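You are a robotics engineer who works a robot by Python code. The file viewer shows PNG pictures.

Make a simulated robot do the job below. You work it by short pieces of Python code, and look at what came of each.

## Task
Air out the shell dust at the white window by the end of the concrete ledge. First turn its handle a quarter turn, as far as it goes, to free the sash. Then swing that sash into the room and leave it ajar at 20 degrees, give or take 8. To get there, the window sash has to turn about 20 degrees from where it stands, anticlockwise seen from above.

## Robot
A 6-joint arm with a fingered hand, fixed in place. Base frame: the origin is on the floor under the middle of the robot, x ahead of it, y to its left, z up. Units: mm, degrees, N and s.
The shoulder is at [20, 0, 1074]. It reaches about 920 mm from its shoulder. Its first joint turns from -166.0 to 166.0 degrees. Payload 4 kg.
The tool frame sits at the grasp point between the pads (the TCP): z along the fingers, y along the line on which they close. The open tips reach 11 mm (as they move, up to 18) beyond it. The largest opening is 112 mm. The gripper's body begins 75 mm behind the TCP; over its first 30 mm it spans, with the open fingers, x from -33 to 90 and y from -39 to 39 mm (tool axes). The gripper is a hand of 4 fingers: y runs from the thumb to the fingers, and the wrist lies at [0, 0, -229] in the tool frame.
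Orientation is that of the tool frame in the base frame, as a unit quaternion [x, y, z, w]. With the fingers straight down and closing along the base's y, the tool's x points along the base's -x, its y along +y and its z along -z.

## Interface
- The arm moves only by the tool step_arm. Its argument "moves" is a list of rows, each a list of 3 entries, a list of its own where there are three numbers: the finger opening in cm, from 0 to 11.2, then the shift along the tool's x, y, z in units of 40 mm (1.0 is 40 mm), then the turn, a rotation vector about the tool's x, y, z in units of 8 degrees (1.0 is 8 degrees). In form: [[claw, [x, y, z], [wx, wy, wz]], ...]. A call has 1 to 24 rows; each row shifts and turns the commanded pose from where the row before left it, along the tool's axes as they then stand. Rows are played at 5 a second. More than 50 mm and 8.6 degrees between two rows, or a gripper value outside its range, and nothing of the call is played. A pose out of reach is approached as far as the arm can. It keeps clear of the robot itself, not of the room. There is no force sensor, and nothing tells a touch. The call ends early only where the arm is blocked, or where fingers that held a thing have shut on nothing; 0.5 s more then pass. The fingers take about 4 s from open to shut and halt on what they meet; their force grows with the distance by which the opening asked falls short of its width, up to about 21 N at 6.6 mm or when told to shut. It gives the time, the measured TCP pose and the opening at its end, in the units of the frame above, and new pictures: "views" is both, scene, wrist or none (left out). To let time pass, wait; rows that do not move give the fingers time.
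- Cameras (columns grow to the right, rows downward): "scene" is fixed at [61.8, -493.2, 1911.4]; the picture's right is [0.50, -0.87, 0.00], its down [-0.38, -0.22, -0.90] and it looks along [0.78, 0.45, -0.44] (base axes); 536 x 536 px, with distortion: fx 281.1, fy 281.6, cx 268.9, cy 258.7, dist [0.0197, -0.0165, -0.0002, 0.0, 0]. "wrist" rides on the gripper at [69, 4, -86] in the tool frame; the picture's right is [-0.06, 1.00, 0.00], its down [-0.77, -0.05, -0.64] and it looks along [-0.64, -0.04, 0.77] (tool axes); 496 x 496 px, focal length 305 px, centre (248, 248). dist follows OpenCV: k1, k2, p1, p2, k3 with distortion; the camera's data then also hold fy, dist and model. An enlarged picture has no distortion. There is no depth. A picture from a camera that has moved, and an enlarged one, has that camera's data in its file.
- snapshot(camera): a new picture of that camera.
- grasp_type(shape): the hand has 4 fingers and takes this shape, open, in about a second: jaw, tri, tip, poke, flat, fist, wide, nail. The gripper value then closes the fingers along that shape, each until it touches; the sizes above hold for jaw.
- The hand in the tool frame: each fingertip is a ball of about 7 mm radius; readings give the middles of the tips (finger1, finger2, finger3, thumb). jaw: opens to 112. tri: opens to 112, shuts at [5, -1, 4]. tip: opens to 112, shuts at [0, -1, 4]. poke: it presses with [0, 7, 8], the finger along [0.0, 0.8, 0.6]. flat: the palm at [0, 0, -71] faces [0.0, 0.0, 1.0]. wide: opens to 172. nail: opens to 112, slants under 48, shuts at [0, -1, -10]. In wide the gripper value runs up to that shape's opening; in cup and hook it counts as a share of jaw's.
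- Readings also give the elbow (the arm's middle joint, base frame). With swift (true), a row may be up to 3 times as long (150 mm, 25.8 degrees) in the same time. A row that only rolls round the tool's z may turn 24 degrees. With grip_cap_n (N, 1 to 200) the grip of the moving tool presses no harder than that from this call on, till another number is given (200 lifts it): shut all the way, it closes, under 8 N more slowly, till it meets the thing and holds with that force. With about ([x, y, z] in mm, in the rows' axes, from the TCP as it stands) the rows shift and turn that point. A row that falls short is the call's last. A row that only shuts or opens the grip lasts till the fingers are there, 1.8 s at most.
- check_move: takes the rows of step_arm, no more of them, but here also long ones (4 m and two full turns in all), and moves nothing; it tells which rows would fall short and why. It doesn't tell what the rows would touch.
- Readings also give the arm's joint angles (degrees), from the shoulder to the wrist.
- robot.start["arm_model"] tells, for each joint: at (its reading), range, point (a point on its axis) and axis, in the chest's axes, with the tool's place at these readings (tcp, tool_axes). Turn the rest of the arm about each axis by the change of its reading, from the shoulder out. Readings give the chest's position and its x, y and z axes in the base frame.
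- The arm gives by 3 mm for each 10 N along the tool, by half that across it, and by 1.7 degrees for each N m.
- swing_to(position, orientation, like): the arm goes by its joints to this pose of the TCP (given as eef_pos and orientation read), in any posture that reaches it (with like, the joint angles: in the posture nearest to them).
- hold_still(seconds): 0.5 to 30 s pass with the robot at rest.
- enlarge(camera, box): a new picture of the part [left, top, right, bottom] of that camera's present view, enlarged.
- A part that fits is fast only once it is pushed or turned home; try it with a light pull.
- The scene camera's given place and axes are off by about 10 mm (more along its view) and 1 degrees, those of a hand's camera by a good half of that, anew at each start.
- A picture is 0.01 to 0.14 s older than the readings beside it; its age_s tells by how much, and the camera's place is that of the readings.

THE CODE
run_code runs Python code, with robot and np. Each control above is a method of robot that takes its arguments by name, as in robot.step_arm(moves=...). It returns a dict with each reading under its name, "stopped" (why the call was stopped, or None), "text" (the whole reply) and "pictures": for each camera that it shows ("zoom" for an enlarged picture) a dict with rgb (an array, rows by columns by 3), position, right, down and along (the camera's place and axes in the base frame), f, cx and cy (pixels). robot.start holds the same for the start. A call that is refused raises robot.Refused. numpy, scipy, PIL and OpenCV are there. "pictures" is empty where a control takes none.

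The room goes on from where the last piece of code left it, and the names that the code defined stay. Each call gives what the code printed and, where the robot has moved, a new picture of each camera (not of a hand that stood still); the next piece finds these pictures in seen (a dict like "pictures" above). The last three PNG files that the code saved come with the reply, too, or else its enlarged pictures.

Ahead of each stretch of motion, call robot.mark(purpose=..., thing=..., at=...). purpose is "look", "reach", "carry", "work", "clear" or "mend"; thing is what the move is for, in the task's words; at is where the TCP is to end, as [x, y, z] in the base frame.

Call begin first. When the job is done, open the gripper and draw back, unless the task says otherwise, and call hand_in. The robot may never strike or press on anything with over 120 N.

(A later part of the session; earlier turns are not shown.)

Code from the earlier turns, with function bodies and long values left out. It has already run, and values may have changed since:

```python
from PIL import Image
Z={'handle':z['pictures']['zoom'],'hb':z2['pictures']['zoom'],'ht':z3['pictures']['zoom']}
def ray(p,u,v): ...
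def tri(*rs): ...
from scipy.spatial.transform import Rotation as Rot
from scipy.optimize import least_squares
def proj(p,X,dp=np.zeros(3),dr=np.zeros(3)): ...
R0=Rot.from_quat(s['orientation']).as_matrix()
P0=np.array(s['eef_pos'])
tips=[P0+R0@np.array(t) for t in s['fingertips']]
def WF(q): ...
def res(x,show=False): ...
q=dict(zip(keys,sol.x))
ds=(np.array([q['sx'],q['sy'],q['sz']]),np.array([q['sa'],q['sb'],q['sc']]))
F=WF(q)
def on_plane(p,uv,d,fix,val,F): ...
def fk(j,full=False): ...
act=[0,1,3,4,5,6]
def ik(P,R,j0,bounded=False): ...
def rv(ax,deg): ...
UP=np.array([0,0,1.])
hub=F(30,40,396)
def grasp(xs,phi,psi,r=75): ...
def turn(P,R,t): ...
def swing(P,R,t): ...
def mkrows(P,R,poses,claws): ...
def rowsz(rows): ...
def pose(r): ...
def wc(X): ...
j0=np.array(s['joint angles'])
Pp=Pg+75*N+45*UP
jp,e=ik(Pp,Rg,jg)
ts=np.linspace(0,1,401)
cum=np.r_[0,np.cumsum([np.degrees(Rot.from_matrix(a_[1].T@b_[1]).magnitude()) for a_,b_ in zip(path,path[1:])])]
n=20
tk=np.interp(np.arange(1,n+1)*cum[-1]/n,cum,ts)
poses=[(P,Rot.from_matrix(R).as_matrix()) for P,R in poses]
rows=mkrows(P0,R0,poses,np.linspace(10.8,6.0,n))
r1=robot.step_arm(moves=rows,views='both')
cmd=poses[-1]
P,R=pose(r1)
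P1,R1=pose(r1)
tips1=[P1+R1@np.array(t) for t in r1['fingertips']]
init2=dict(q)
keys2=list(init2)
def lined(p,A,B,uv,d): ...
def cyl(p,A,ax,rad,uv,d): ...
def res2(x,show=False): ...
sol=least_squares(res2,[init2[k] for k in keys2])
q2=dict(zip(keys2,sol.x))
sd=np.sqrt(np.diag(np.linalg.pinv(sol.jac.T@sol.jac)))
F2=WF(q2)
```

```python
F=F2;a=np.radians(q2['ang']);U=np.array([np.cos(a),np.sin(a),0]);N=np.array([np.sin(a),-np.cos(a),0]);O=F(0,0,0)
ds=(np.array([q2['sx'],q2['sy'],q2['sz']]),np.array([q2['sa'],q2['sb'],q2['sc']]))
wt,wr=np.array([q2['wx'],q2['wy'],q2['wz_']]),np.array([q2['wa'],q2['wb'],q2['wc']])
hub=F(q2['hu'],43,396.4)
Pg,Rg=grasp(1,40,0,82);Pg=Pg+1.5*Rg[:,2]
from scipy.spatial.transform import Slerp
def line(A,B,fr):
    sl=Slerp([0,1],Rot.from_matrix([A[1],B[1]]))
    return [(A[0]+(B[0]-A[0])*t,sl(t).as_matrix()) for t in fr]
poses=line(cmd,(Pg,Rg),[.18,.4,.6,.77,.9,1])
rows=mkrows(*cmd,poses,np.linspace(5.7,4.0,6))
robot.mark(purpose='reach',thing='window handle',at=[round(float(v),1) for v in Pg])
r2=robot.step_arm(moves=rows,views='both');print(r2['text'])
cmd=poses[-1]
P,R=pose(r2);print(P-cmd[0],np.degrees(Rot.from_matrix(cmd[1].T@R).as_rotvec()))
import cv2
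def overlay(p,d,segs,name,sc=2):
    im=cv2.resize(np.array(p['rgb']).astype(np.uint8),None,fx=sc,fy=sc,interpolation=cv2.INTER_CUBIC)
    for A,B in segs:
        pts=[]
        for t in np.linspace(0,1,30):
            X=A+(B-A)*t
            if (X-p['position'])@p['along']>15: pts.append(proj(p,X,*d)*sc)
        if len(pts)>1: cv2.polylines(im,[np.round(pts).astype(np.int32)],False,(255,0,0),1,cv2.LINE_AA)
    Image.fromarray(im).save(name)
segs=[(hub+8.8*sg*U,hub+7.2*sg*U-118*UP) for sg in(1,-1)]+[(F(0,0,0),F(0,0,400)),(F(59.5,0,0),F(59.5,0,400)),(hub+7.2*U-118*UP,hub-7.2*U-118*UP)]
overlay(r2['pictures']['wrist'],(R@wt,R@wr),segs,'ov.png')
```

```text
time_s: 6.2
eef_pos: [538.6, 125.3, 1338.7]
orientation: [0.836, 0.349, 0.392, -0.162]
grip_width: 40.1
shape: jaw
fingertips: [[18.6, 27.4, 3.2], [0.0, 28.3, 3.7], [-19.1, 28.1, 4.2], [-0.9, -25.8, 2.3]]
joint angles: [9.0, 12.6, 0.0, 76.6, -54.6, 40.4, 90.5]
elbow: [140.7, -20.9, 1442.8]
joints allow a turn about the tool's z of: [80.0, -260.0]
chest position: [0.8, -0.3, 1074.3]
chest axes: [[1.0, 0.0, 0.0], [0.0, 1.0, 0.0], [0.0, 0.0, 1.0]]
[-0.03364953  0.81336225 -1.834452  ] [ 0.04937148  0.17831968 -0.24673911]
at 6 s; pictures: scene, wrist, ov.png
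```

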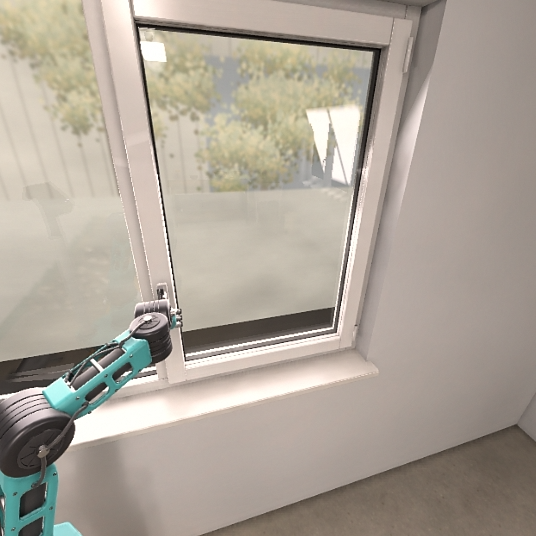

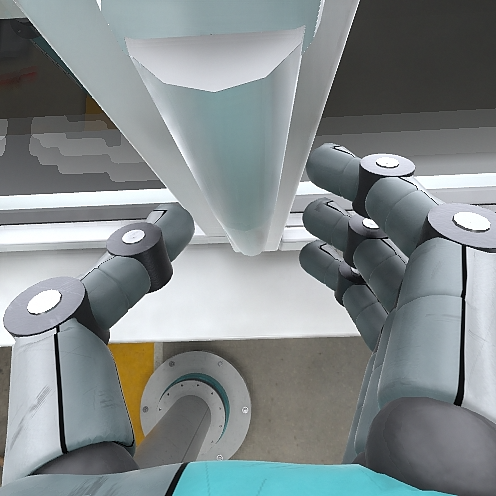

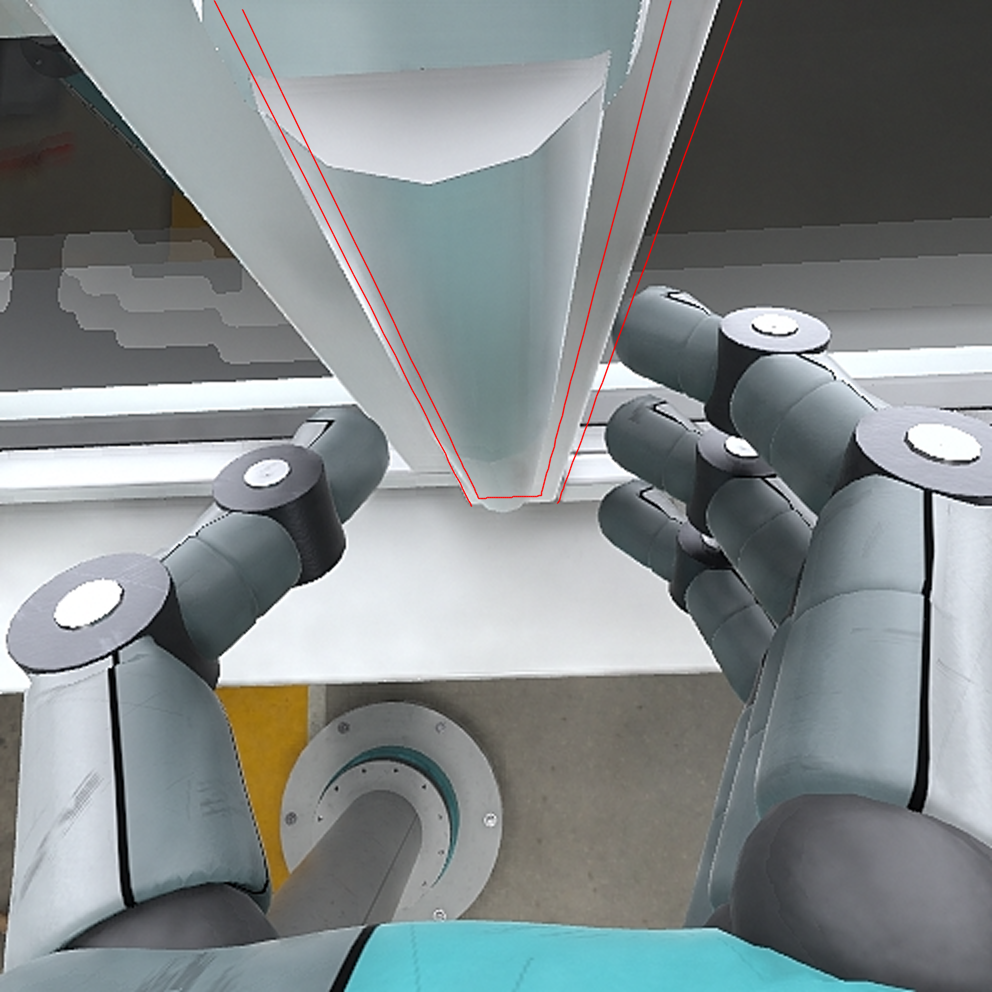

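```python
Z['w3']=robot.snapshot(camera='wrist')['pictures']['wrist']
P2,R2=pose(r2)
print(Z['w3']['position'],r2['pictures']['wrist']['position'])
keys3=keys2+['vn','vz','e1','e2','e3']
def res3(x,show=False):
    q=dict(zip(keys3,x));F=WF(q)
    r=list(res2(x[:len(keys2)]))
    ds=(np.array([q['sx'],q['sy'],q['sz']]),np.array([q['sa'],q['sb'],q['sc']]))
    t_,r_=np.array([q['wx'],q['wy'],q['wz_']]),np.array([q['wa'],q['wb'],q['wc']])
    e_=np.array([q['e1'],q['e2'],q['e3']])
    d3=(R2@t_+e_,R2@r_)
    obs=[('w3',F(q['hu'],q['vn'],q['vz']),(214.5,92),d3),('handle',F(q['hu'],q['vn'],q['vz']),(253,244),ds),
         ('w3',F(q['hu'],q['he'],q['vz']),(215,33),d3),('w3',F(q['hu'],q['hn']+5,q['tz']),(251.5,256),d3),
         ('w3',F(q['j1'],0,0),(279,250.5),d3),('w2_bl',F(q['hu'],q['hn']+5,q['tz']),(244,167),(R1@t_,R1@r_))]
    for k,X,uv,d in obs:
        e=(proj(Z[k],X,*d)-uv);r+=list(e/2)
        if show: print(k,uv,e.round(1))
    ex=[lined(Z['w3'],F(q['j1'],0,0),F(q['j1'],0,300),(359,0),d3),lined(Z['w3'],F(0,0,0),F(0,0,300),(96,0),d3),(q['vz']-q['hz'])/2]
    if show: print(ex)
    return np.array(r+ex+list(e_/.7))
sol=least_squares(res3,[q2[k] for k in keys2]+[50,395,0,0,0]);q3=dict(zip(keys3,sol.x));res3(sol.x,True)
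sd=np.sqrt(np.diag(np.linalg.pinv(sol.jac.T@sol.jac)))
print({k:(round(float(v),1),round(float(e),1)) for k,v,e in zip(keys3,sol.x,sd)})
F3=WF(q3);print(F3(q3['hu'],q3['hn'],q3['hz']),hub,F3(q3['hu'],q3['hn'],q3['tz']))
print(R2.T@(F3(q3['hu'],q3['hn'],q3['hz']-82)-P2))
```

```text
[ 525.4  108.3 1447.7] [ 525.4  108.3 1447.7]
w3 (214.5, 92) [ 0.2 -0.1]
handle (253, 244) [-0.1  0.7]
w3 (215, 33) [-1.1  0. ]
w3 (251.5, 256) [-0.9  1.7]
w3 (279, 250.5) [-1.8  1. ]
w2_bl (244, 167) [ 0.5 -0.9]
[np.float64(-0.7998156336914377), np.float64(-0.9171214948850661), np.float64(-0.2748503109956175)]
{'ang': (-45.0, 0.2), 'ox': (547.1, 2.4), 'oy': (175.7, 1.8), 'oz': (1026.7, 4.6), 'j1': (59.8, 0.7), 'j2': (704.4, 5.3), 'gl': (61.3, 1.0), 'gr': (704.3, 5.6), 'gb': (58.3, 1.8), 'gt': (1075.3, 8.1), 'gd': (-34.8, 2.0), 'W': (765.0, 5.8), 'H': (1135.5, 8.5), 'fu': (803.7, 6.9), 'fn': (-21.0, 2.6), 'fz': (-39.2, 2.5), 'wu': (704.3, 6.0), 'wn': (-74.1, 2.6), 'wz': (58.6, 2.1), 'sx': (0.6, 2.9), 'sy': (-0.9, 4.2), 'sz': (-8.0, 4.5), 'sa': (-0.7, 0.1), 'sb': (-1.0, 0.1), 'sc': (-1.0, 0.2), 'wx': (-4.7, 1.7), 'wy': (-0.2, 0.8), 'wz_': (-2.4, 3.1), 'wa': (0.0, 0.2), 'wb': (-0.1, 0.1), 'wc': (-0.3, 0.2), 'hu': (30.2, 0.4), 'hn': (42.3, 1.2), 'hz': (391.4, 3.8), 'tz': (275.8, 3.1), 'lr': (8.0, 0.2), 'he': (39.3, 2.1), 'pt': (7.6, 8.2), 'pl': (33.6, 4.9), 'vn': (46.4, 1.6), 'vz': (390.8, 3.7), 'e1': (1.4, 0.5), 'e2': (-1.5, 0.5), 'e3': (0.1, 0.7)}
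[ 538.64194126  124.41359825 1418.05047867] [ 537.82181219  123.67345    1423.49863341] [ 538.64194126  124.41359825 1302.51316205]
[-2.42049294  0.64660143  1.23715438]
at 6 s; pictures: none, as the robot has not moved
```

```python
F=F3;O=F(0,0,0);a=np.radians(q3['ang']);U=np.array([np.cos(a),np.sin(a),0]);N=np.array([np.sin(a),-np.cos(a),0])
ds=(np.array([q3['sx'],q3['sy'],q3['sz']]),np.array([q3['sa'],q3['sb'],q3['sc']]))
wt,wr=np.array([q3['wx'],q3['wy'],q3['wz_']]),np.array([q3['wa'],q3['wb'],q3['wc']])
hub=F(q3['hu'],41,391.8)
tgt=(cmd[0]-2.5*N,cmd[1])
rows=mkrows(*cmd,[tgt,tgt],[3.2,0])
robot.mark(purpose='reach',thing='window handle',at=[round(float(v),1) for v in tgt[0]])
r3=robot.step_arm(moves=rows,views='both');print(r3['text'])
cmd=tgt
P,R=pose(r3);print(P-cmd[0],np.degrees(Rot.from_matrix(cmd[1].T@R).as_rotvec()))
```

```text
time_s: 8.9
eef_pos: [541.0, 127.1, 1339.5]
orientation: [0.836, 0.35, 0.391, -0.16]
grip_width: 11.0
shape: jaw
fingertips: [[18.8, 2.9, 2.8], [0.5, 13.8, 4.7], [-19.9, 10.8, 4.3], [-0.8, -11.4, 2.2]]
joint angles: [8.7, 13.0, 0.0, 75.9, -54.5, 40.7, 90.8]
elbow: [141.8, -19.5, 1443.1]
joints allow a turn about the tool's z of: [80.0, -260.0]
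chest position: [0.8, -0.3, 1074.3]
chest axes: [[1.0, 0.0, 0.0], [0.0, 1.0, 0.0], [0.0, 0.0, 1.0]]
[ 0.59952368  0.84465563 -1.034452  ] [-0.05796581 -0.01567923 -0.41369039]
at 9 s; pictures: scene, wrist
```

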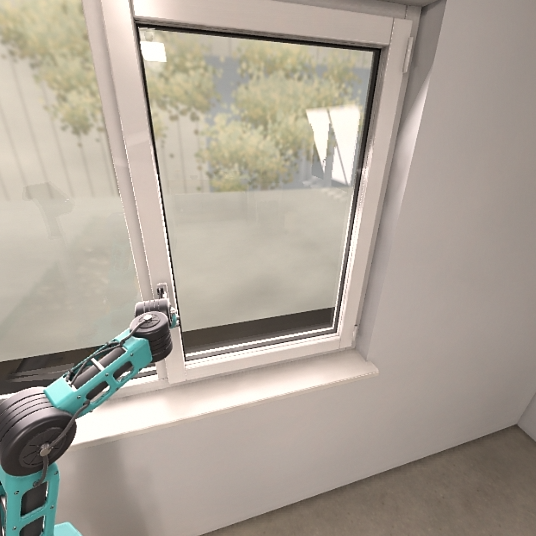

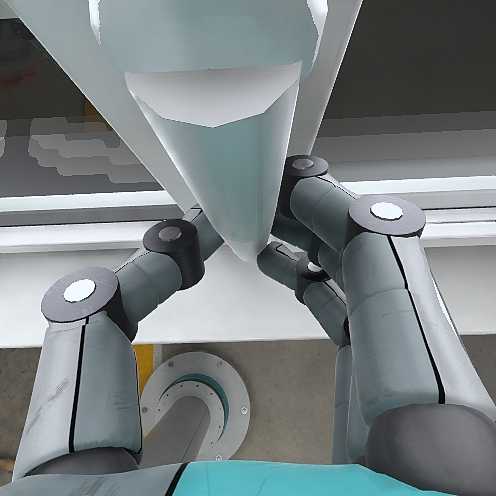

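```python
G=cmd
end=turn(*G,90)
robot.mark(purpose='work',thing='window handle',at=[round(float(v),1) for v in end[0]])
poses=[turn(*G,t) for t in (3,7,11,15)]
r4=robot.step_arm(moves=mkrows(*cmd,poses,0),views='both');print(r4['text'])
cmd=poses[-1]
def err(r):
    P,R=pose(r);print('err base',(P-cmd[0]).round(1),'tool',(cmd[1].T@(P-cmd[0])).round(1),'rot',np.degrees(Rot.from_matrix(cmd[1].T@R).as_rotvec()).round(2))
err(r4)
```

```text
time_s: 10.3
eef_pos: [548.7, 120.6, 1343.7]
orientation: [0.808, 0.402, 0.427, -0.056]
grip_width: 11.8
shape: jaw
fingertips: [[20.1, 0.0, 2.1], [0.3, 8.7, 2.4], [-18.9, 2.9, 0.7], [-0.5, -17.2, 2.4]]
joint angles: [4.3, 8.4, 0.0, 82.4, -38.0, 38.3, 70.5]
elbow: [116.1, -5.3, 1453.6]
joints allow a turn about the tool's z of: [100.0, -240.0]
chest position: [-0.4, 0.3, 1073.4]
chest axes: [[1.0, 0.0, 0.0006], [0.0, 1.0, -0.0006], [-0.0006, 0.0006, 1.0]]
err base [-6.   8.6  0.5] tool [ 3.6 -9.8 -0.6] rot [ 1.03 -0.27 -0.41]
at 10 s; pictures: scene, wrist
```

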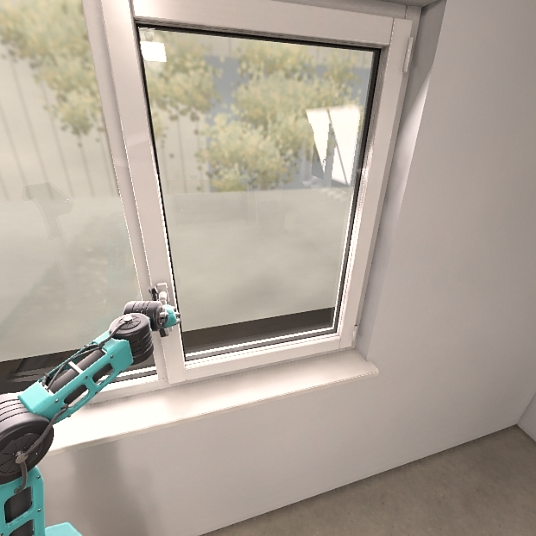

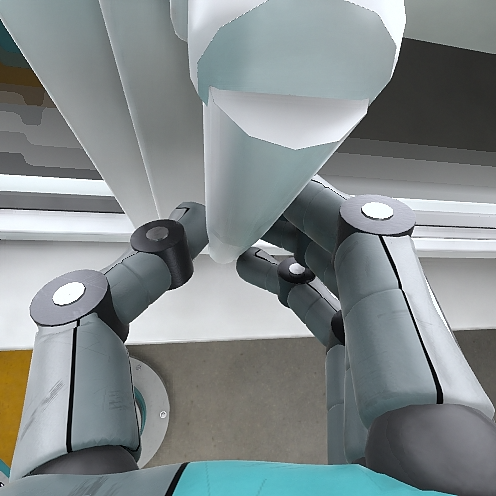

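```python
P,R=pose(r4);p=r4['pictures']['wrist'];d=(R@wt,R@wr)
for th in (0,2,4,6,10):
    Rt=rv(N,th)
    print(th,proj(p,hub+Rt@(F(q3['hu'],q3['hn']+5,q3['tz'])-hub),*d).round(1),proj(p,F(q3['hu'],q3['vn'],q3['vz']),*d).round(1),
      proj(p,hub-1.7*N-8.5*Rt@U,*d).round(1),proj(p,hub-1.7*N+8.5*Rt@U,*d).round(1))
segs=[(hub+8.8*sg*U,hub+7.2*sg*U-116*UP) for sg in(1,-1)]+[(F(0,0,0),F(0,0,400)),(F(59.5,0,0),F(59.5,0,400)),(hub+7.2*U-116*UP,hub-7.2*U-116*UP)]
overlay(p,d,segs,'ov.png')
zz=robot.enlarge(camera='scene',box=[120,260,210,350])['pictures']['zoom']
Image.fromarray(np.hstack([Z['handle']['rgb'],zz['rgb']]).astype(np.uint8)).save('cmp.png')
```

```text
0 [207.1 266.8] [288.9 145.1] [214.2  72.3] [357.   92.1]
2 [215.6 266.8] [288.9 145.1] [214.   74.3] [358.3  90.5]
4 [224.1 266.8] [288.9 145.1] [213.8  76.2] [359.6  88.8]
6 [232.5 266.8] [288.9 145.1] [213.8  78.2] [360.9  87. ]
10 [249.3 266.6] [288.9 145.1] [214.  82.] [363.1  83.5]
at 10 s; pictures: ov.png, cmp.png
```

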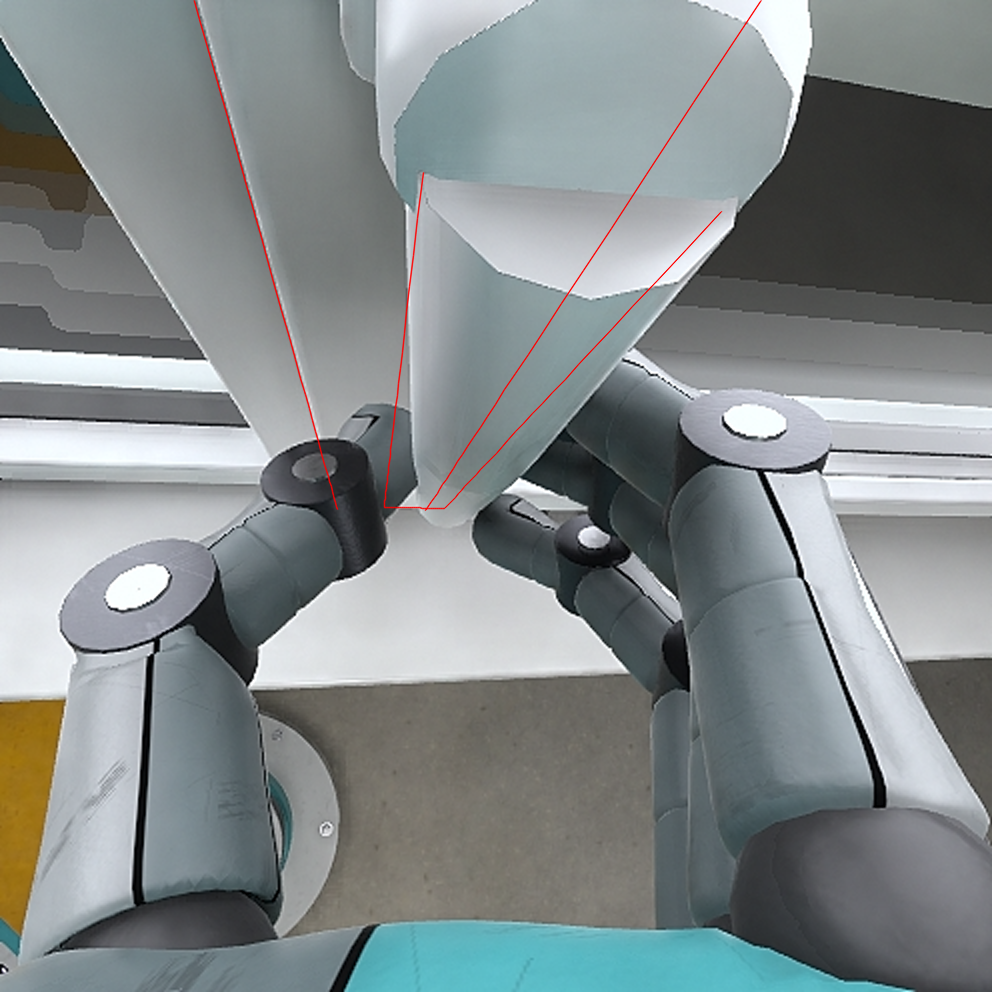

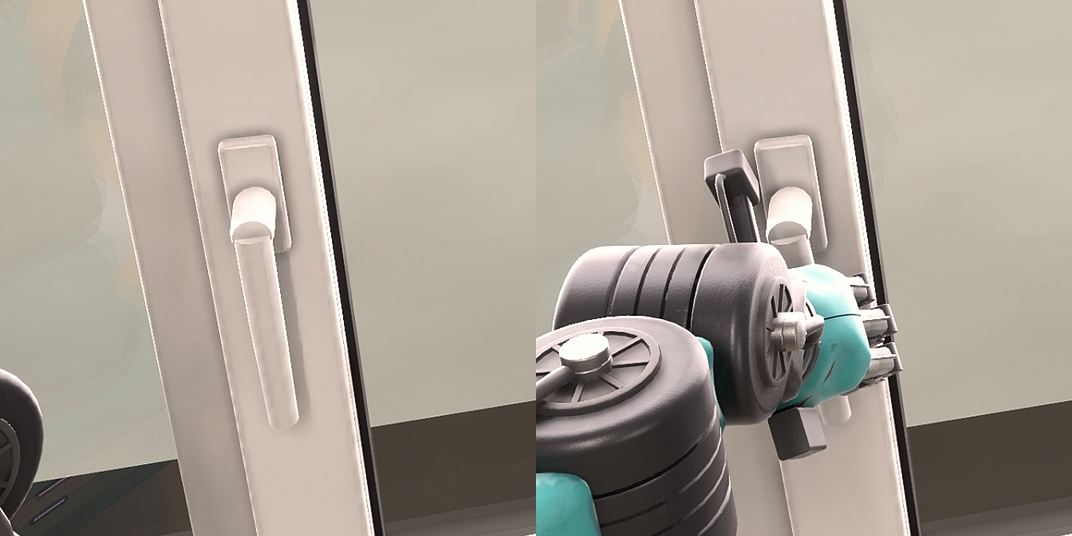

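```python
r5=robot.hold_still(seconds=0.5);print(r5['text']);err(r5)
jc,e=ik(*cmd,r5['joint angles']);print('cmd joints',jc.round(2),'defl',(np.array(r5['joint angles'])-jc).round(2))
jG,e=ik(*G,r3['joint angles']);print('defl at grasp',(np.array(r3['joint angles'])-jG).round(2))
j=np.array(r5['joint angles']);Pm,Rm=fk(j);print('fk vs read',Pm-pose(r5)[0])
J=np.array([(fk(j+np.eye(7)[i]*.01)[0]-Pm)/np.radians(.01) for i in act]);print('lever arms for tool x,y,z force\n',(J@Rm).round())
zz2=robot.enlarge(camera='scene',box=[120,260,210,350])['pictures']['zoom']
w5=robot.snapshot(camera='wrist')['pictures']['wrist']
Image.fromarray(np.hstack([r4['pictures']['wrist']['rgb'],w5['rgb']]).astype(np.uint8)).save('cmpw.png')
Image.fromarray(np.hstack([np.array(x['rgb'])[380:450,255:335] for x in (Z['handle'],zz,zz2)]).astype(np.uint8)).resize((1200,350),Image.BICUBIC).save('cmp.png')
```

```text
time_s: 10.8
eef_pos: [548.6, 120.4, 1343.7]
orientation: [0.808, 0.401, 0.428, -0.055]
grip_width: 11.7
shape: jaw
fingertips: [[20.1, 0.0, 2.1], [0.3, 8.7, 2.4], [-18.9, 2.9, 0.7], [-0.5, -17.2, 2.4]]
joint angles: [4.2, 8.3, 0.0, 82.5, -37.7, 38.2, 70.3]
elbow: [111.2, -6.4, 1451.1]
chest position: [-0.4, 0.2, 1073.4]
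chest axes: [[1.0, 0.0, 0.0006], [0.0, 1.0, -0.0006], [-0.0006, 0.0006, 1.0]]
err base [-6.1  8.4  0.5] tool [ 3.5 -9.8 -0.8] rot [ 0.84 -0.22 -0.37]
cmd joints [  4.78   8.6    0.    82.39 -37.12  37.6   69.97] defl [-0.58 -0.3   0.    0.11 -0.58  0.6   0.33]
defl at grasp [-0.18  0.    0.    0.15  0.3  -0.02 -0.54]
fk vs read [ 0.6075276  -1.46693269 -0.5081186 ]
lever arms for tool x,y,z force
 [[-282.  438. -153.]
 [-311.   68.  490.]
 [-343. -190.  200.]
 [ -87.  242.   -0.]
 [-215.  -77.    0.]
 [  -0.    0.   -0.]]
at 11 s; pictures: scene, wrist, cmpw.png, cmp.png
```

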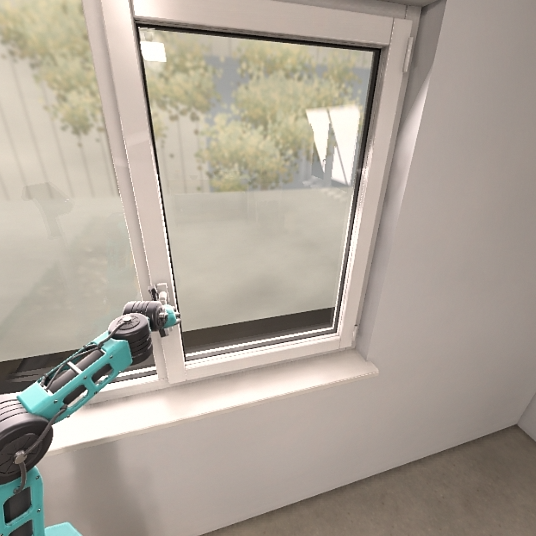

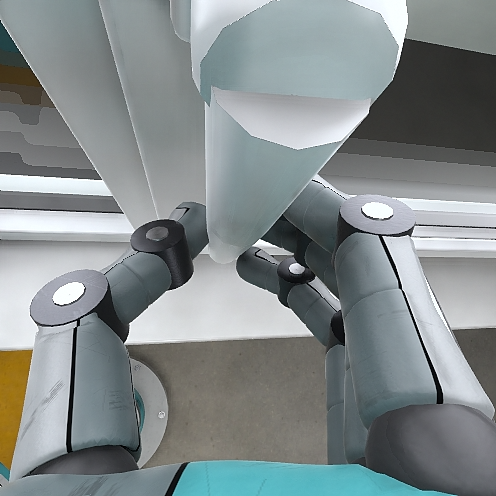

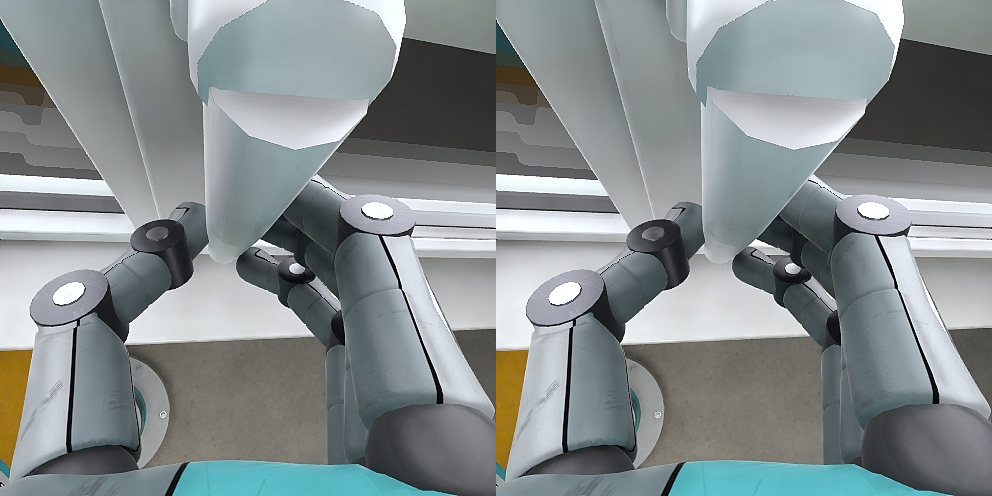

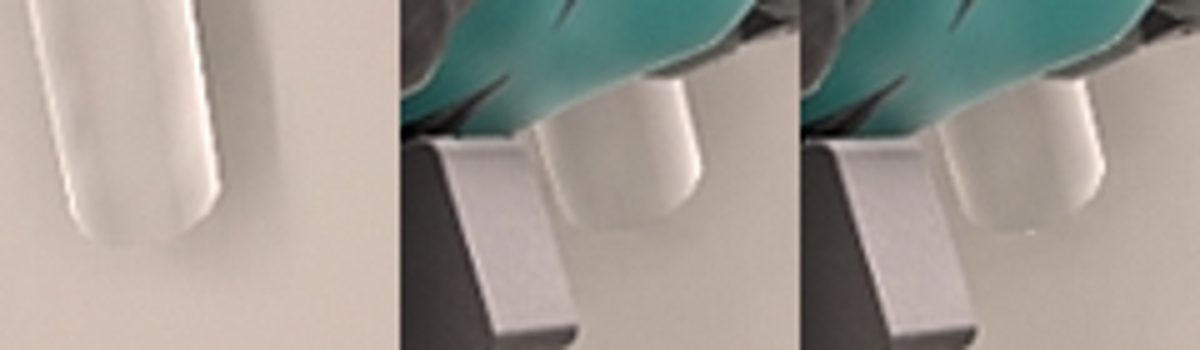

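```python
def tp(th,lead,dn=0):
    P,R=turn(*G,th);return P+lead*R[:,1]+dn*N,R
def lever_angle(r,uv):
    P,R=pose(r);p=r['pictures']['wrist'];d=(R@wt,R@wr)
    return least_squares(lambda x:proj(p,hub+rv(N,x[0])@(F(q3['hu'],q3['hn']+5,q3['tz'])-hub),*d)-uv,[20]).x
robot.mark(purpose='work',thing='window handle',at=[round(float(v),1) for v in end[0]])
poses=[tp(15.5,2.5),tp(16,5),tp(16.5,7)]
r6=robot.step_arm(moves=mkrows(*cmd,poses,0),views='both');print(r6['text'])
cmd=poses[-1];err(r6)
zz=robot.enlarge(camera='scene',box=[120,260,210,350])['pictures']['zoom']
P,R=pose(r6)
for th in (4,6,8,10,12): print(th,proj(r6['pictures']['wrist'],hub+rv(N,th)@(F(q3['hu'],q3['hn']+5,q3['tz'])-hub),R@wt,R@wr).round(1))
```

```text
time_s: 11.7
eef_pos: [553.9, 114.0, 1345.4]
orientation: [0.804, 0.405, 0.432, -0.046]
grip_width: 11.2
shape: jaw
fingertips: [[18.5, 0.0, 1.6], [-0.2, 7.1, 1.0], [-18.9, 2.9, 0.7], [0.4, -18.8, 3.5]]
joint angles: [4.5, 8.6, 0.0, 82.2, -37.0, 37.8, 68.8]
elbow: [115.1, -7.9, 1454.8]
joints allow a turn about the tool's z of: [100.0, -240.0]
chest position: [-0.4, 0.3, 1073.4]
chest axes: [[1.0, 0.0, 0.0006], [0.0, 1.0, -0.0006], [-0.0006, 0.0006, 1.0]]
err base [-6.9  8.1 -0.3] tool [  2.6 -10.3  -1.1] rot [ 1.01 -0.07 -0.24]
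4 [206.1 264.7]
6 [214.6 264.6]
8 [223.1 264.5]
10 [231.5 264.4]
12 [239.9 264.3]
at 12 s; pictures: scene, wrist, 031_zoom.png
```

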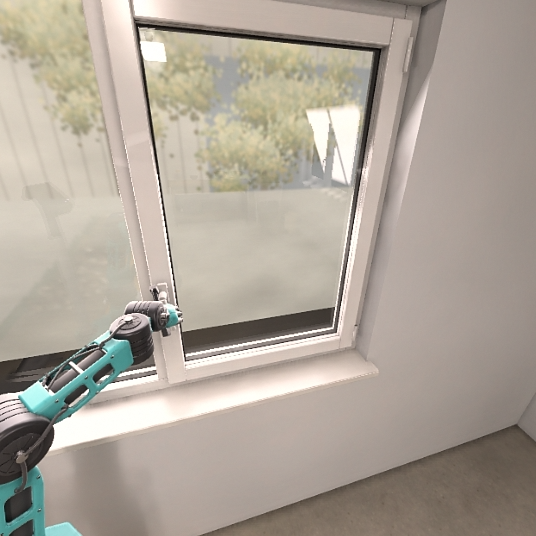

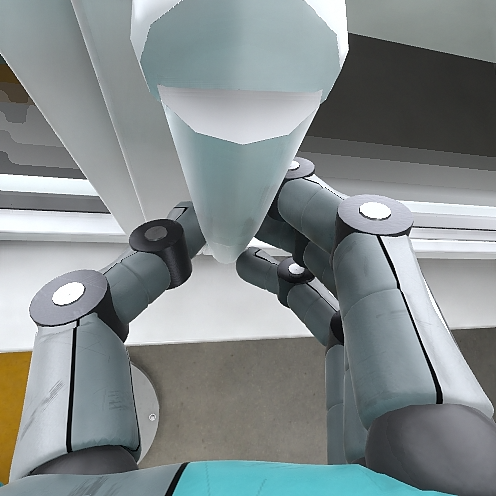

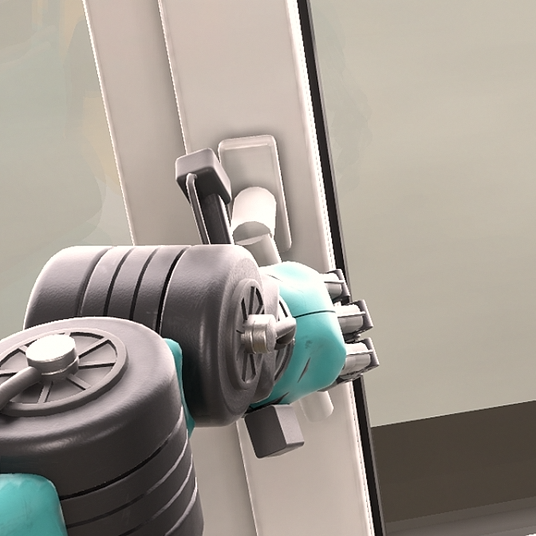

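```python
robot.mark(purpose='work',thing='window handle',at=[round(float(v),1) for v in end[0]])
ths=np.linspace(19,52,10);leads=np.minimum(8+np.arange(10),11)
poses=[tp(t,l) for t,l in zip(ths,leads)]
r7=robot.step_arm(moves=mkrows(*cmd,poses,0),views='both');print(r7['text'])
cmd=poses[-1];err(r7)
zz=robot.enlarge(camera='scene',box=[120,260,210,350])['pictures']['zoom']
P,R=pose(r7)
for th in (40,45,50,55): print(th,proj(r7['pictures']['wrist'],hub+rv(N,th)@(F(q3['hu'],q3['hn']+5,q3['tz'])-hub),R@wt,R@wr).round(1))
print(proj(r7['pictures']['wrist'],F(q3['hu'],q3['vn'],q3['vz']),R@wt,R@wr))
```

```text
time_s: 14.2
eef_pos: [584.6, 83.7, 1369.9]
orientation: [0.683, 0.492, 0.496, 0.213]
grip_width: 11.1
shape: jaw
fingertips: [[19.4, -2.0, 1.2], [0.2, 7.6, 1.7], [-19.0, 2.2, 0.9], [0.0, -18.4, 3.7]]
joint angles: [-4.4, 3.5, 0.0, 92.4, -7.8, 18.8, 30.2]
elbow: [83.2, 5.3, 1459.4]
joints allow a turn about the tool's z of: [140.0, -200.0]
chest position: [-0.1, 0.2, 1073.4]
chest axes: [[1.0, 0.0, 0.0003], [0.0, 1.0, -0.0005], [-0.0003, 0.0005, 1.0]]
err base [-4.1  5.7 -9.2] tool [  0.5 -11.5   1. ] rot [ 1.6   0.07 -0.29]
40 [200.3 264.9]
45 [221.6 264.9]
50 [242.8 264.7]
55 [263.9 264.2]
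[191.90022222 129.70126106]
at 14 s; pictures: scene, wrist, 034_zoom.png
```

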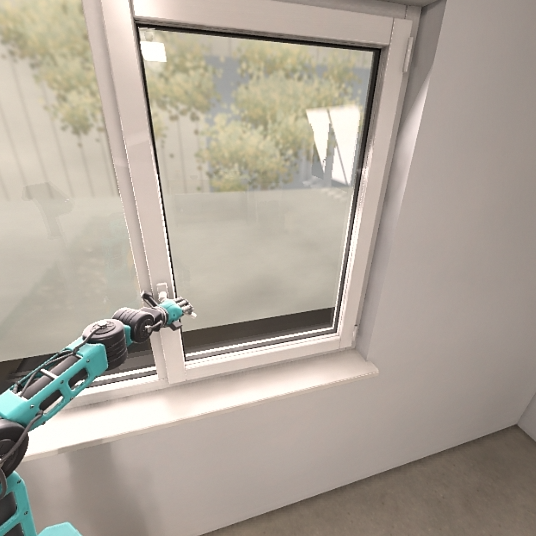

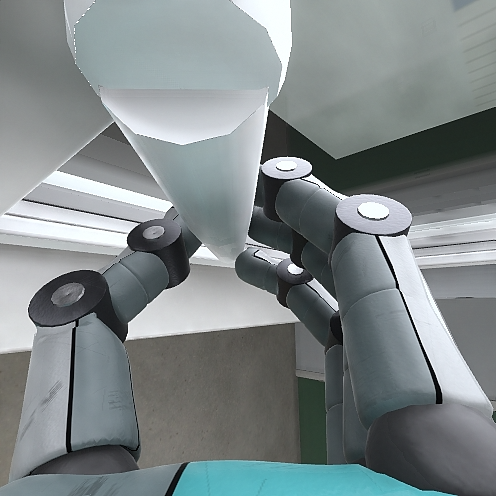

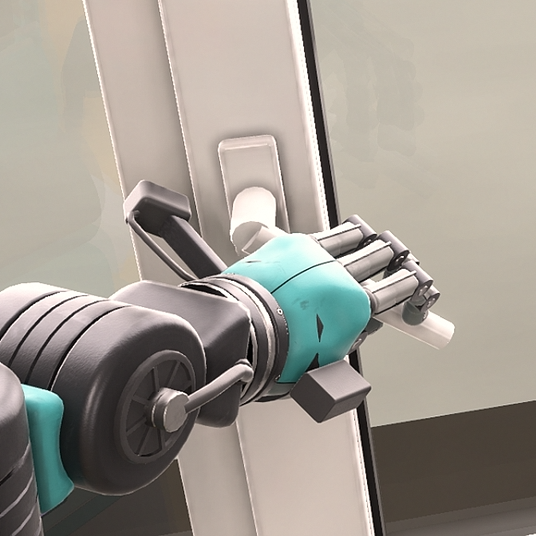

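```python
robot.mark(purpose='work',thing='window handle',at=[round(float(v),1) for v in tp(97,0)[0]])
ths=np.r_[np.linspace(55.5,92,11),95,97]
poses=[tp(t,11) for t in ths]
r8=robot.step_arm(moves=mkrows(*cmd,poses,0),views='both');print(r8['text'])
cmd=poses[-1];err(r8)
zz=robot.enlarge(camera='scene',box=[135,245,225,335])['pictures']['zoom']
P,R=pose(r8)
for th in (80,85,90,95):
    X=hub+rv(N,th)@(F(q3['hu'],q3['hn']+5,q3['tz'])-hub)
    print(th,proj(r8['pictures']['wrist'],X,R@wt,R@wr).round(1),proj(zz,X-5*N,*ds).round(1))
print(proj(r8['pictures']['wrist'],F(q3['hu'],q3['vn'],q3['vz']),R@wt,R@wr))
```

```text
time_s: 17.3
eef_pos: [595.1, 72.8, 1430.7]
orientation: [0.44, 0.527, 0.514, 0.514]
grip_width: 12.5
shape: jaw
fingertips: [[18.9, -3.8, -1.8], [-0.3, 4.0, 1.3], [-19.2, -0.5, -0.1], [0.1, -24.9, 4.6]]
joint angles: [-10.0, 1.9, 0.0, 103.3, 5.1, -18.6, -3.8]
elbow: [73.1, 11.4, 1462.4]
joints allow a turn about the tool's z of: [170.0, -160.0]
chest position: [-0.4, 0.3, 1075.5]
chest axes: [[1.0, 0.0, -0.0006], [0.0, 1.0, -0.0001], [0.0006, 0.0001, 1.0]]
err base [ 0.9  0.3 -8.1] tool [ 1.  -8.1  0.3] rot [1.21 0.01 0.24]
80 [170.3 265.7] [397.6 329.4]
85 [192.1 265.7] [398.6 313.1]
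90 [213.3 265.5] [397.8 296.7]
95 [234.2 265. ] [395.4 280.4]
[151.03241498 134.59614072]
at 17 s; pictures: scene, wrist, 037_zoom.png
```

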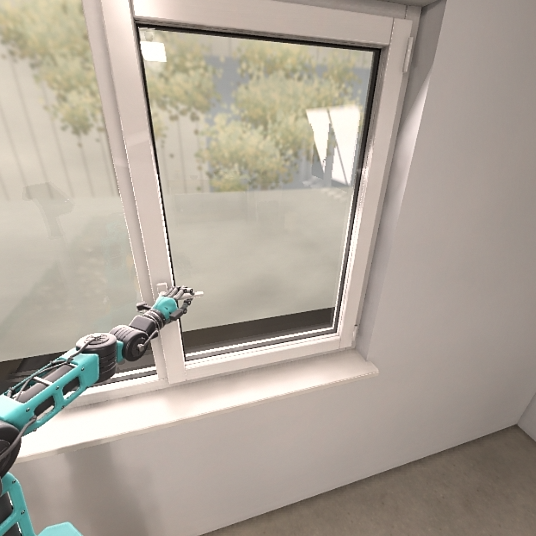

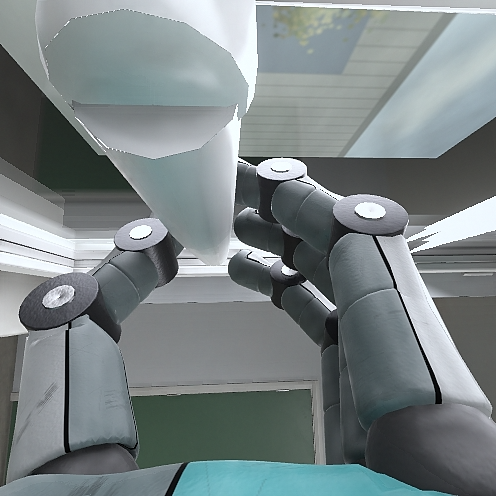

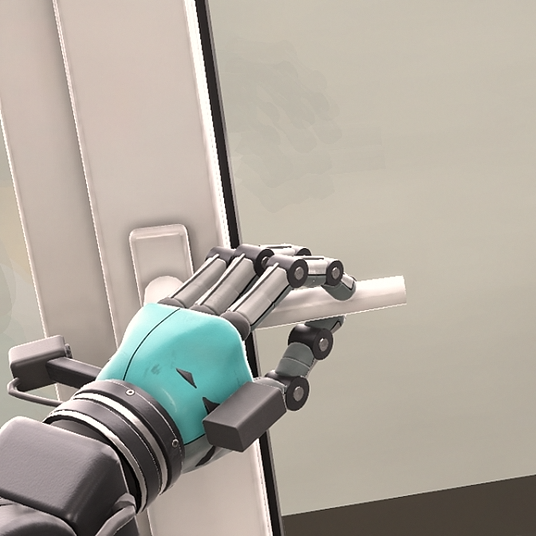

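```python
hinge=F(768,2,0)
H=tp(91,4)
fin=swing(*H,20)
robot.mark(purpose='work',thing='window sash',at=[round(float(v),1) for v in fin[0]])
poses=[tp(95,9),swing(*tp(93,6),0.1),swing(*H,0.4),swing(*H,0.9),swing(*H,1.5)]
r9=robot.step_arm(moves=mkrows(*cmd,poses,0),views='both');print(r9['text'])
cmd=poses[-1];err(r9)
zz9=robot.enlarge(camera='scene',box=[135,245,225,335])['pictures']['zoom']
zb=robot.enlarge(camera='scene',box=[130,330,220,420])['pictures']['zoom']
for th in (0,.5,1,1.5): print(th,proj(zb,swing(F(0,0,0),np.eye(3),th)[0],*ds).round(1))
```

```text
time_s: 18.8
eef_pos: [584.3, 59.4, 1424.4]
orientation: [0.464, 0.528, 0.527, 0.477]
grip_width: 11.3
shape: jaw
fingertips: [[18.8, -2.1, 0.0], [0.1, 5.8, 0.7], [-19.3, 2.9, 1.3], [0.2, -18.7, 4.3]]
joint angles: [-5.1, 0.0, 0.0, 104.6, -1.7, -15.2, -1.4]
elbow: [54.6, 4.6, 1462.9]
joints allow a turn about the tool's z of: [170.0, -170.0]
chest position: [-0.7, 0.1, 1075.5]
chest axes: [[1.0, 0.0, -0.0003], [0.0, 1.0, 0.0001], [0.0003, -0.0001, 1.0]]
err base [0.1 1.3 0.6] tool [1.3 0.6 0.3] rot [-0.01  0.01 -0.06]
0 [234.6 320.5]
0.5 [234.4 329.2]
1 [234.2 337.9]
1.5 [234.1 346.7]
at 19 s; pictures: scene, wrist, 040_zoom.png, 041_zoom.png
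```

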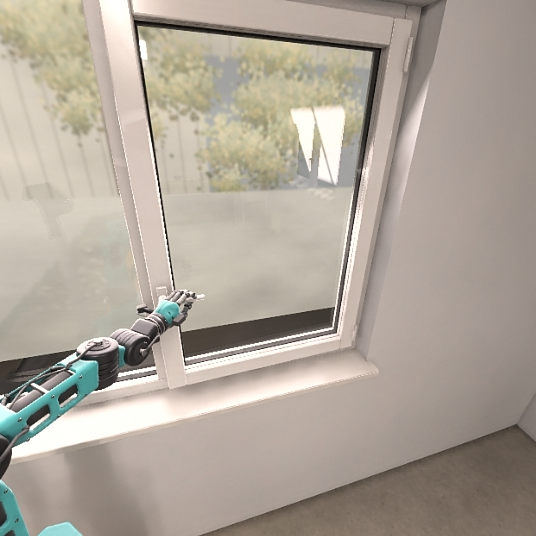

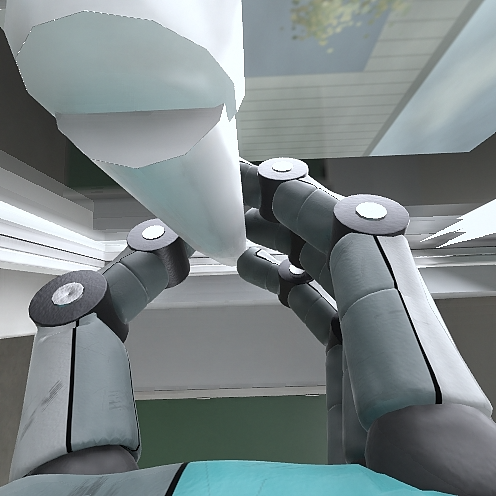

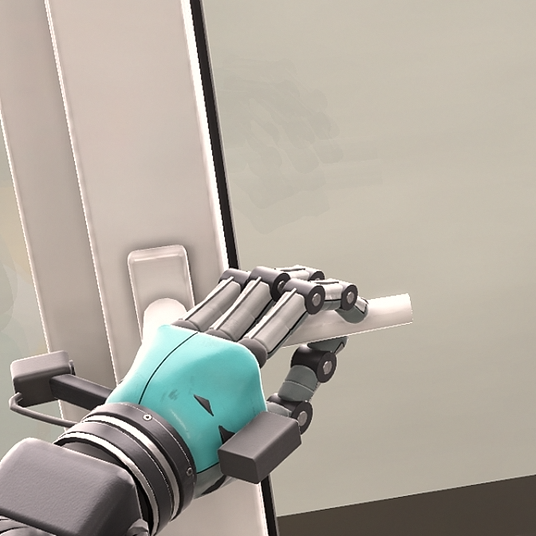

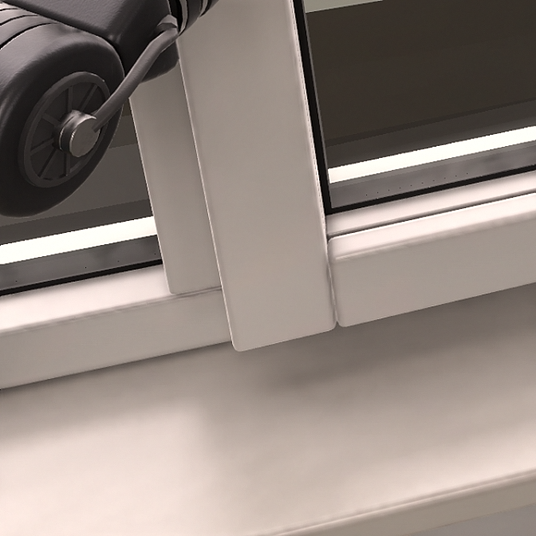

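```python
v=np.minimum(1,np.minimum(np.arange(1,23)/4,np.arange(22,0,-1)/6));fr=np.cumsum(v)/v.sum()
poses=[swing(*H,1.5+18.3*f) for f in fr]
rows=mkrows(*cmd,poses,0)
c=robot.check_move(moves=rows);print(c['text'])
print(ik(*poses[-1],[53,9,0,97,-78,-3,-16]))
if 'every row is in reach' in c['text']:
    robot.mark(purpose='work',thing='window sash',at=[round(float(v),1) for v in poses[-1][0]])
    r10=robot.step_arm(moves=rows,views='both');print(r10['text'])
    cmd=poses[-1];err(r10)
```

```text
every row is in reach
fingertips at the last pose, as now bent (base frame): [[467.0, -104.0, 1421.0], [476.0, -121.0, 1430.0], [484.0, -138.0, 1427.0], [479.0, -120.0, 1405.0]]
(array([ 54.69663086,   6.92522416,   0.        , 100.21636535,
       -80.17543676,  -3.67341377, -17.65603642]), np.float64(1.9160282976520187e-13))
time_s: 23.4
eef_pos: [476.7, -122.2, 1422.5]
orientation: [0.373, 0.597, 0.595, 0.389]
grip_width: 10.7
shape: jaw
fingertips: [[18.8, -2.1, 0.0], [0.1, 6.4, 1.6], [-19.5, 4.5, 2.1], [0.6, -17.8, 4.2]]
joint angles: [54.6, 6.8, 0.0, 100.2, -80.0, -3.7, -18.0]
elbow: [68.5, -68.7, 1456.6]
joints allow a turn about the tool's z of: [190.0, -150.0]
chest position: [-0.6, 0.1, 1075.5]
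chest axes: [[1.0, 0.0, -0.0004], [0.0, 1.0, 0.0002], [0.0004, -0.0002, 1.0]]
err base [ 0.9 -0.2 -1.3] tool [-0.6 -1.3  0.7] rot [ 0.07 -0.01 -0.4 ]
at 23 s; pictures: scene, wrist
```

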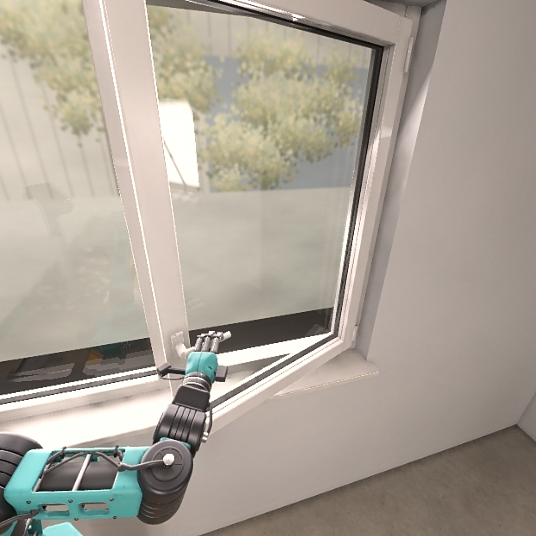

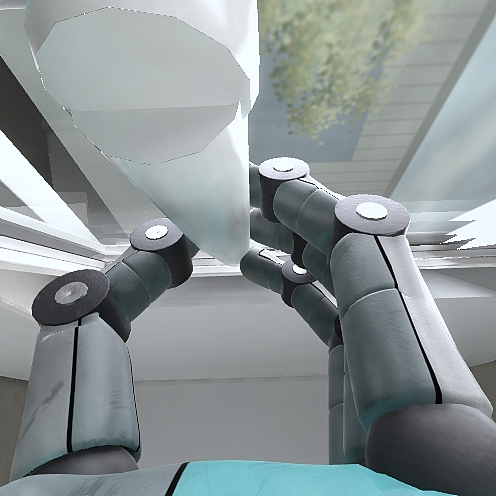

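```python
def sw(X,th): return swing(X,np.eye(3),th)[0]
def sash_segs(th):
    W_,H_=q3['W'],q3['H']
    c=[F(0,0,0),F(W_,0,0),F(W_,0,H_),F(0,0,H_)];g=[F(q3['gl'],q3['gd'],q3['gb']),F(q3['gr'],q3['gd'],q3['gb']),F(q3['gr'],q3['gd'],q3['gt']),F(q3['gl'],q3['gd'],q3['gt'])]
    return [(sw(k[i],th),sw(k[(i+1)%4],th)) for k in (c,g) for i in range(4)]+[(sw(hub,th),sw(hub+116*U,th))]
za=robot.enlarge(camera='scene',box=[0,0,500,500])['pictures']['zoom']
overlay(za,ds,sash_segs(20),'ov.png')
N2=rv(UP,20)@N;U2=rv(UP,20)@U;hub2=sw(hub,20)
out=(cmd[0]+95*N2-10*U2,rv(UP,-20)@cmd[1])
poses=line(cmd,out,[.08,.22,.4,.6,.78,.92,1])
j=r10['joint angles']
for P,R in [cmd]+poses:
    j,e=ik(P,R,j);cam=P+R@np.array([85,0,-78])-hub2
    print(j.round(),round(cam@U2),round(cam@N2))
print(robot.check_move(moves=mkrows(*cmd,poses,6))['text'])
```

```text
[ 55.   7.   0. 100. -80.  -4. -18.] -38 1
[ 56.   6.   0. 101. -80.  -4. -18.] -38 6
[ 57.   5.   0. 103. -79.  -4. -18.] -40 13
[ 60.   3.   0. 105. -77.  -5. -18.] -41 23
[ 62.   2.   0. 106. -76.  -5. -18.] -42 34
[ 64.   0.   0. 108. -74.  -6. -18.] -42 44
[ 66.  -1.   0. 109. -73.  -6. -18.] -42 52
[ 66.  -1.   0. 109. -72.  -6. -18.] -42 56
every row is in reach
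fingertips at the last pose, as now bent (base frame): [[425.0, -184.0, 1421.0], [428.0, -203.0, 1431.0], [430.0, -222.0, 1429.0], [431.0, -203.0, 1406.0]]
at 23 s; pictures: scene, wrist, ov.png
```

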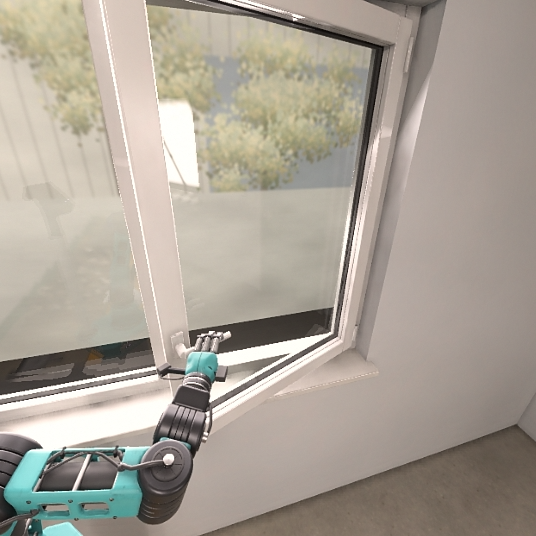

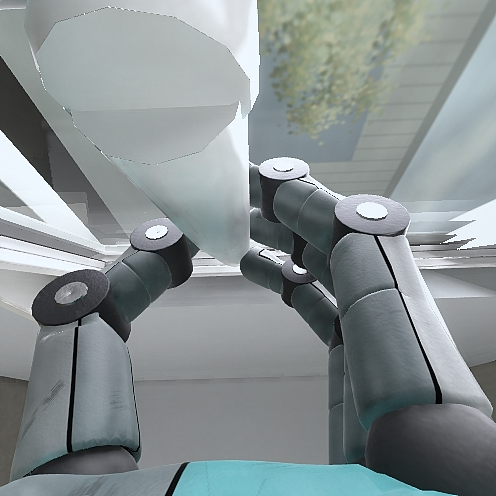

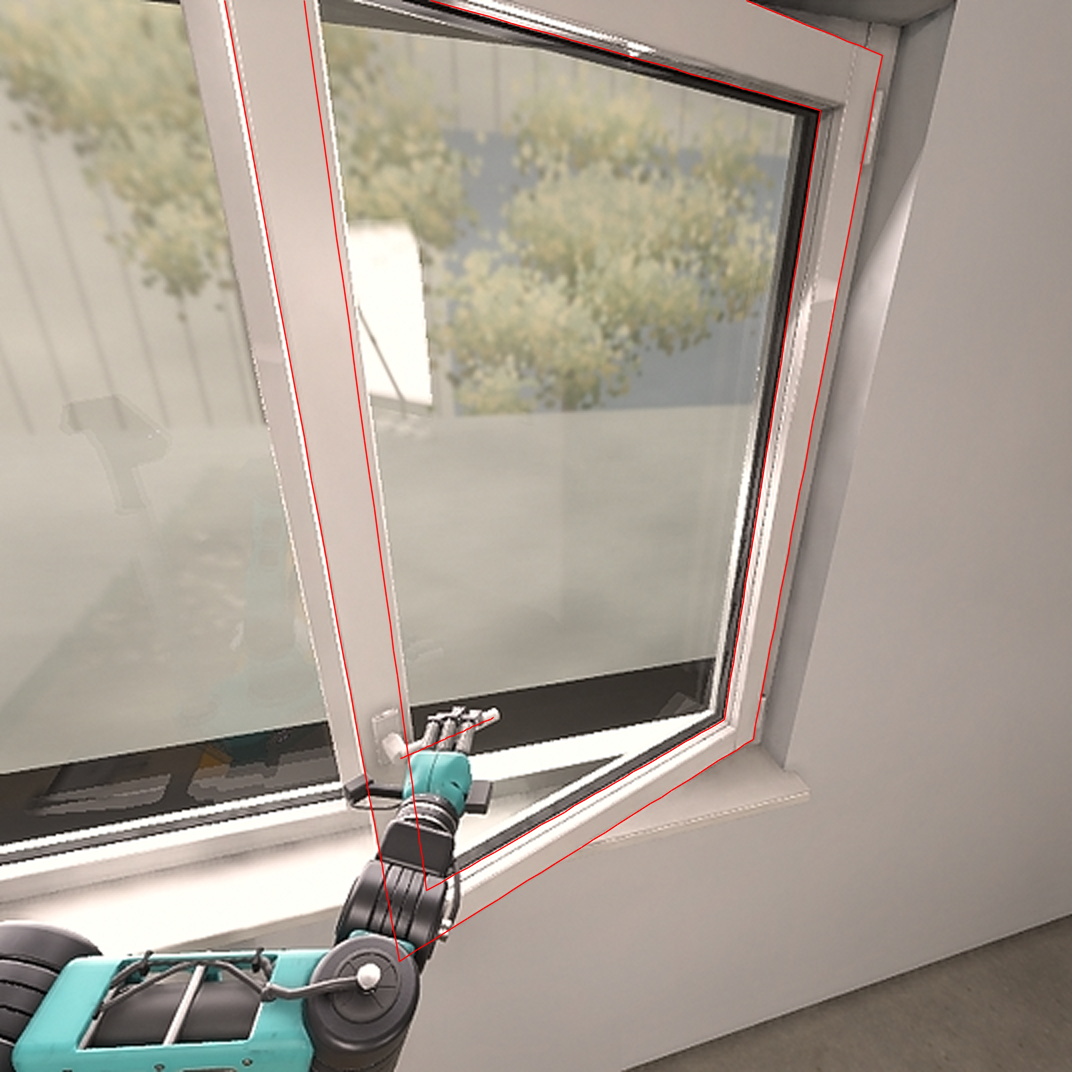

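```python
out=(cmd[0]+115*N2-15*U2,rv(UP,-20)@cmd[1])
poses=[cmd]+line(cmd,out,[.06,.17,.32,.5,.68,.83,.94,1])
robot.mark(purpose='clear',thing='window handle',at=[round(float(v),1) for v in out[0]])
r11=robot.step_arm(moves=mkrows(*cmd,poses,[5.0]+list(np.linspace(5.8,11.2,8))),views='both');print(r11['text'])
cmd=poses[-1];err(r11)
za=robot.enlarge(camera='scene',box=[0,0,500,500])['pictures']['zoom']
overlay(za,ds,sash_segs(20),'ov.png')
zh=robot.enlarge(camera='scene',box=[155,295,245,385])['pictures']['zoom']
overlay(zh,ds,sash_segs(20),'ovh.png',1)
```

```text
time_s: 26.9
eef_pos: [413.2, -219.1, 1423.3]
orientation: [0.472, 0.522, 0.522, 0.482]
grip_width: 95.1
shape: jaw
fingertips: [[18.8, 56.7, 5.3], [-0.2, 56.5, 4.5], [-19.5, 55.9, 5.4], [-0.4, -57.1, 4.1]]
joint angles: [70.5, 0.3, 0.0, 108.0, -76.5, -4.9, -18.5]
elbow: [36.5, -36.9, 1462.1]
joints allow a turn about the tool's z of: [190.0, -150.0]
chest position: [0.0, 0.8, 1074.8]
chest axes: [[1.0, 0.0, 0.0], [0.0, 1.0, 0.0], [0.0, 0.0, 1.0]]
err base [-0.4  0.8 -0.5] tool [ 0.8 -0.5 -0.4] rot [0.08 0.33 0.18]
at 27 s; pictures: scene, wrist, ov.png, ovh.png
```

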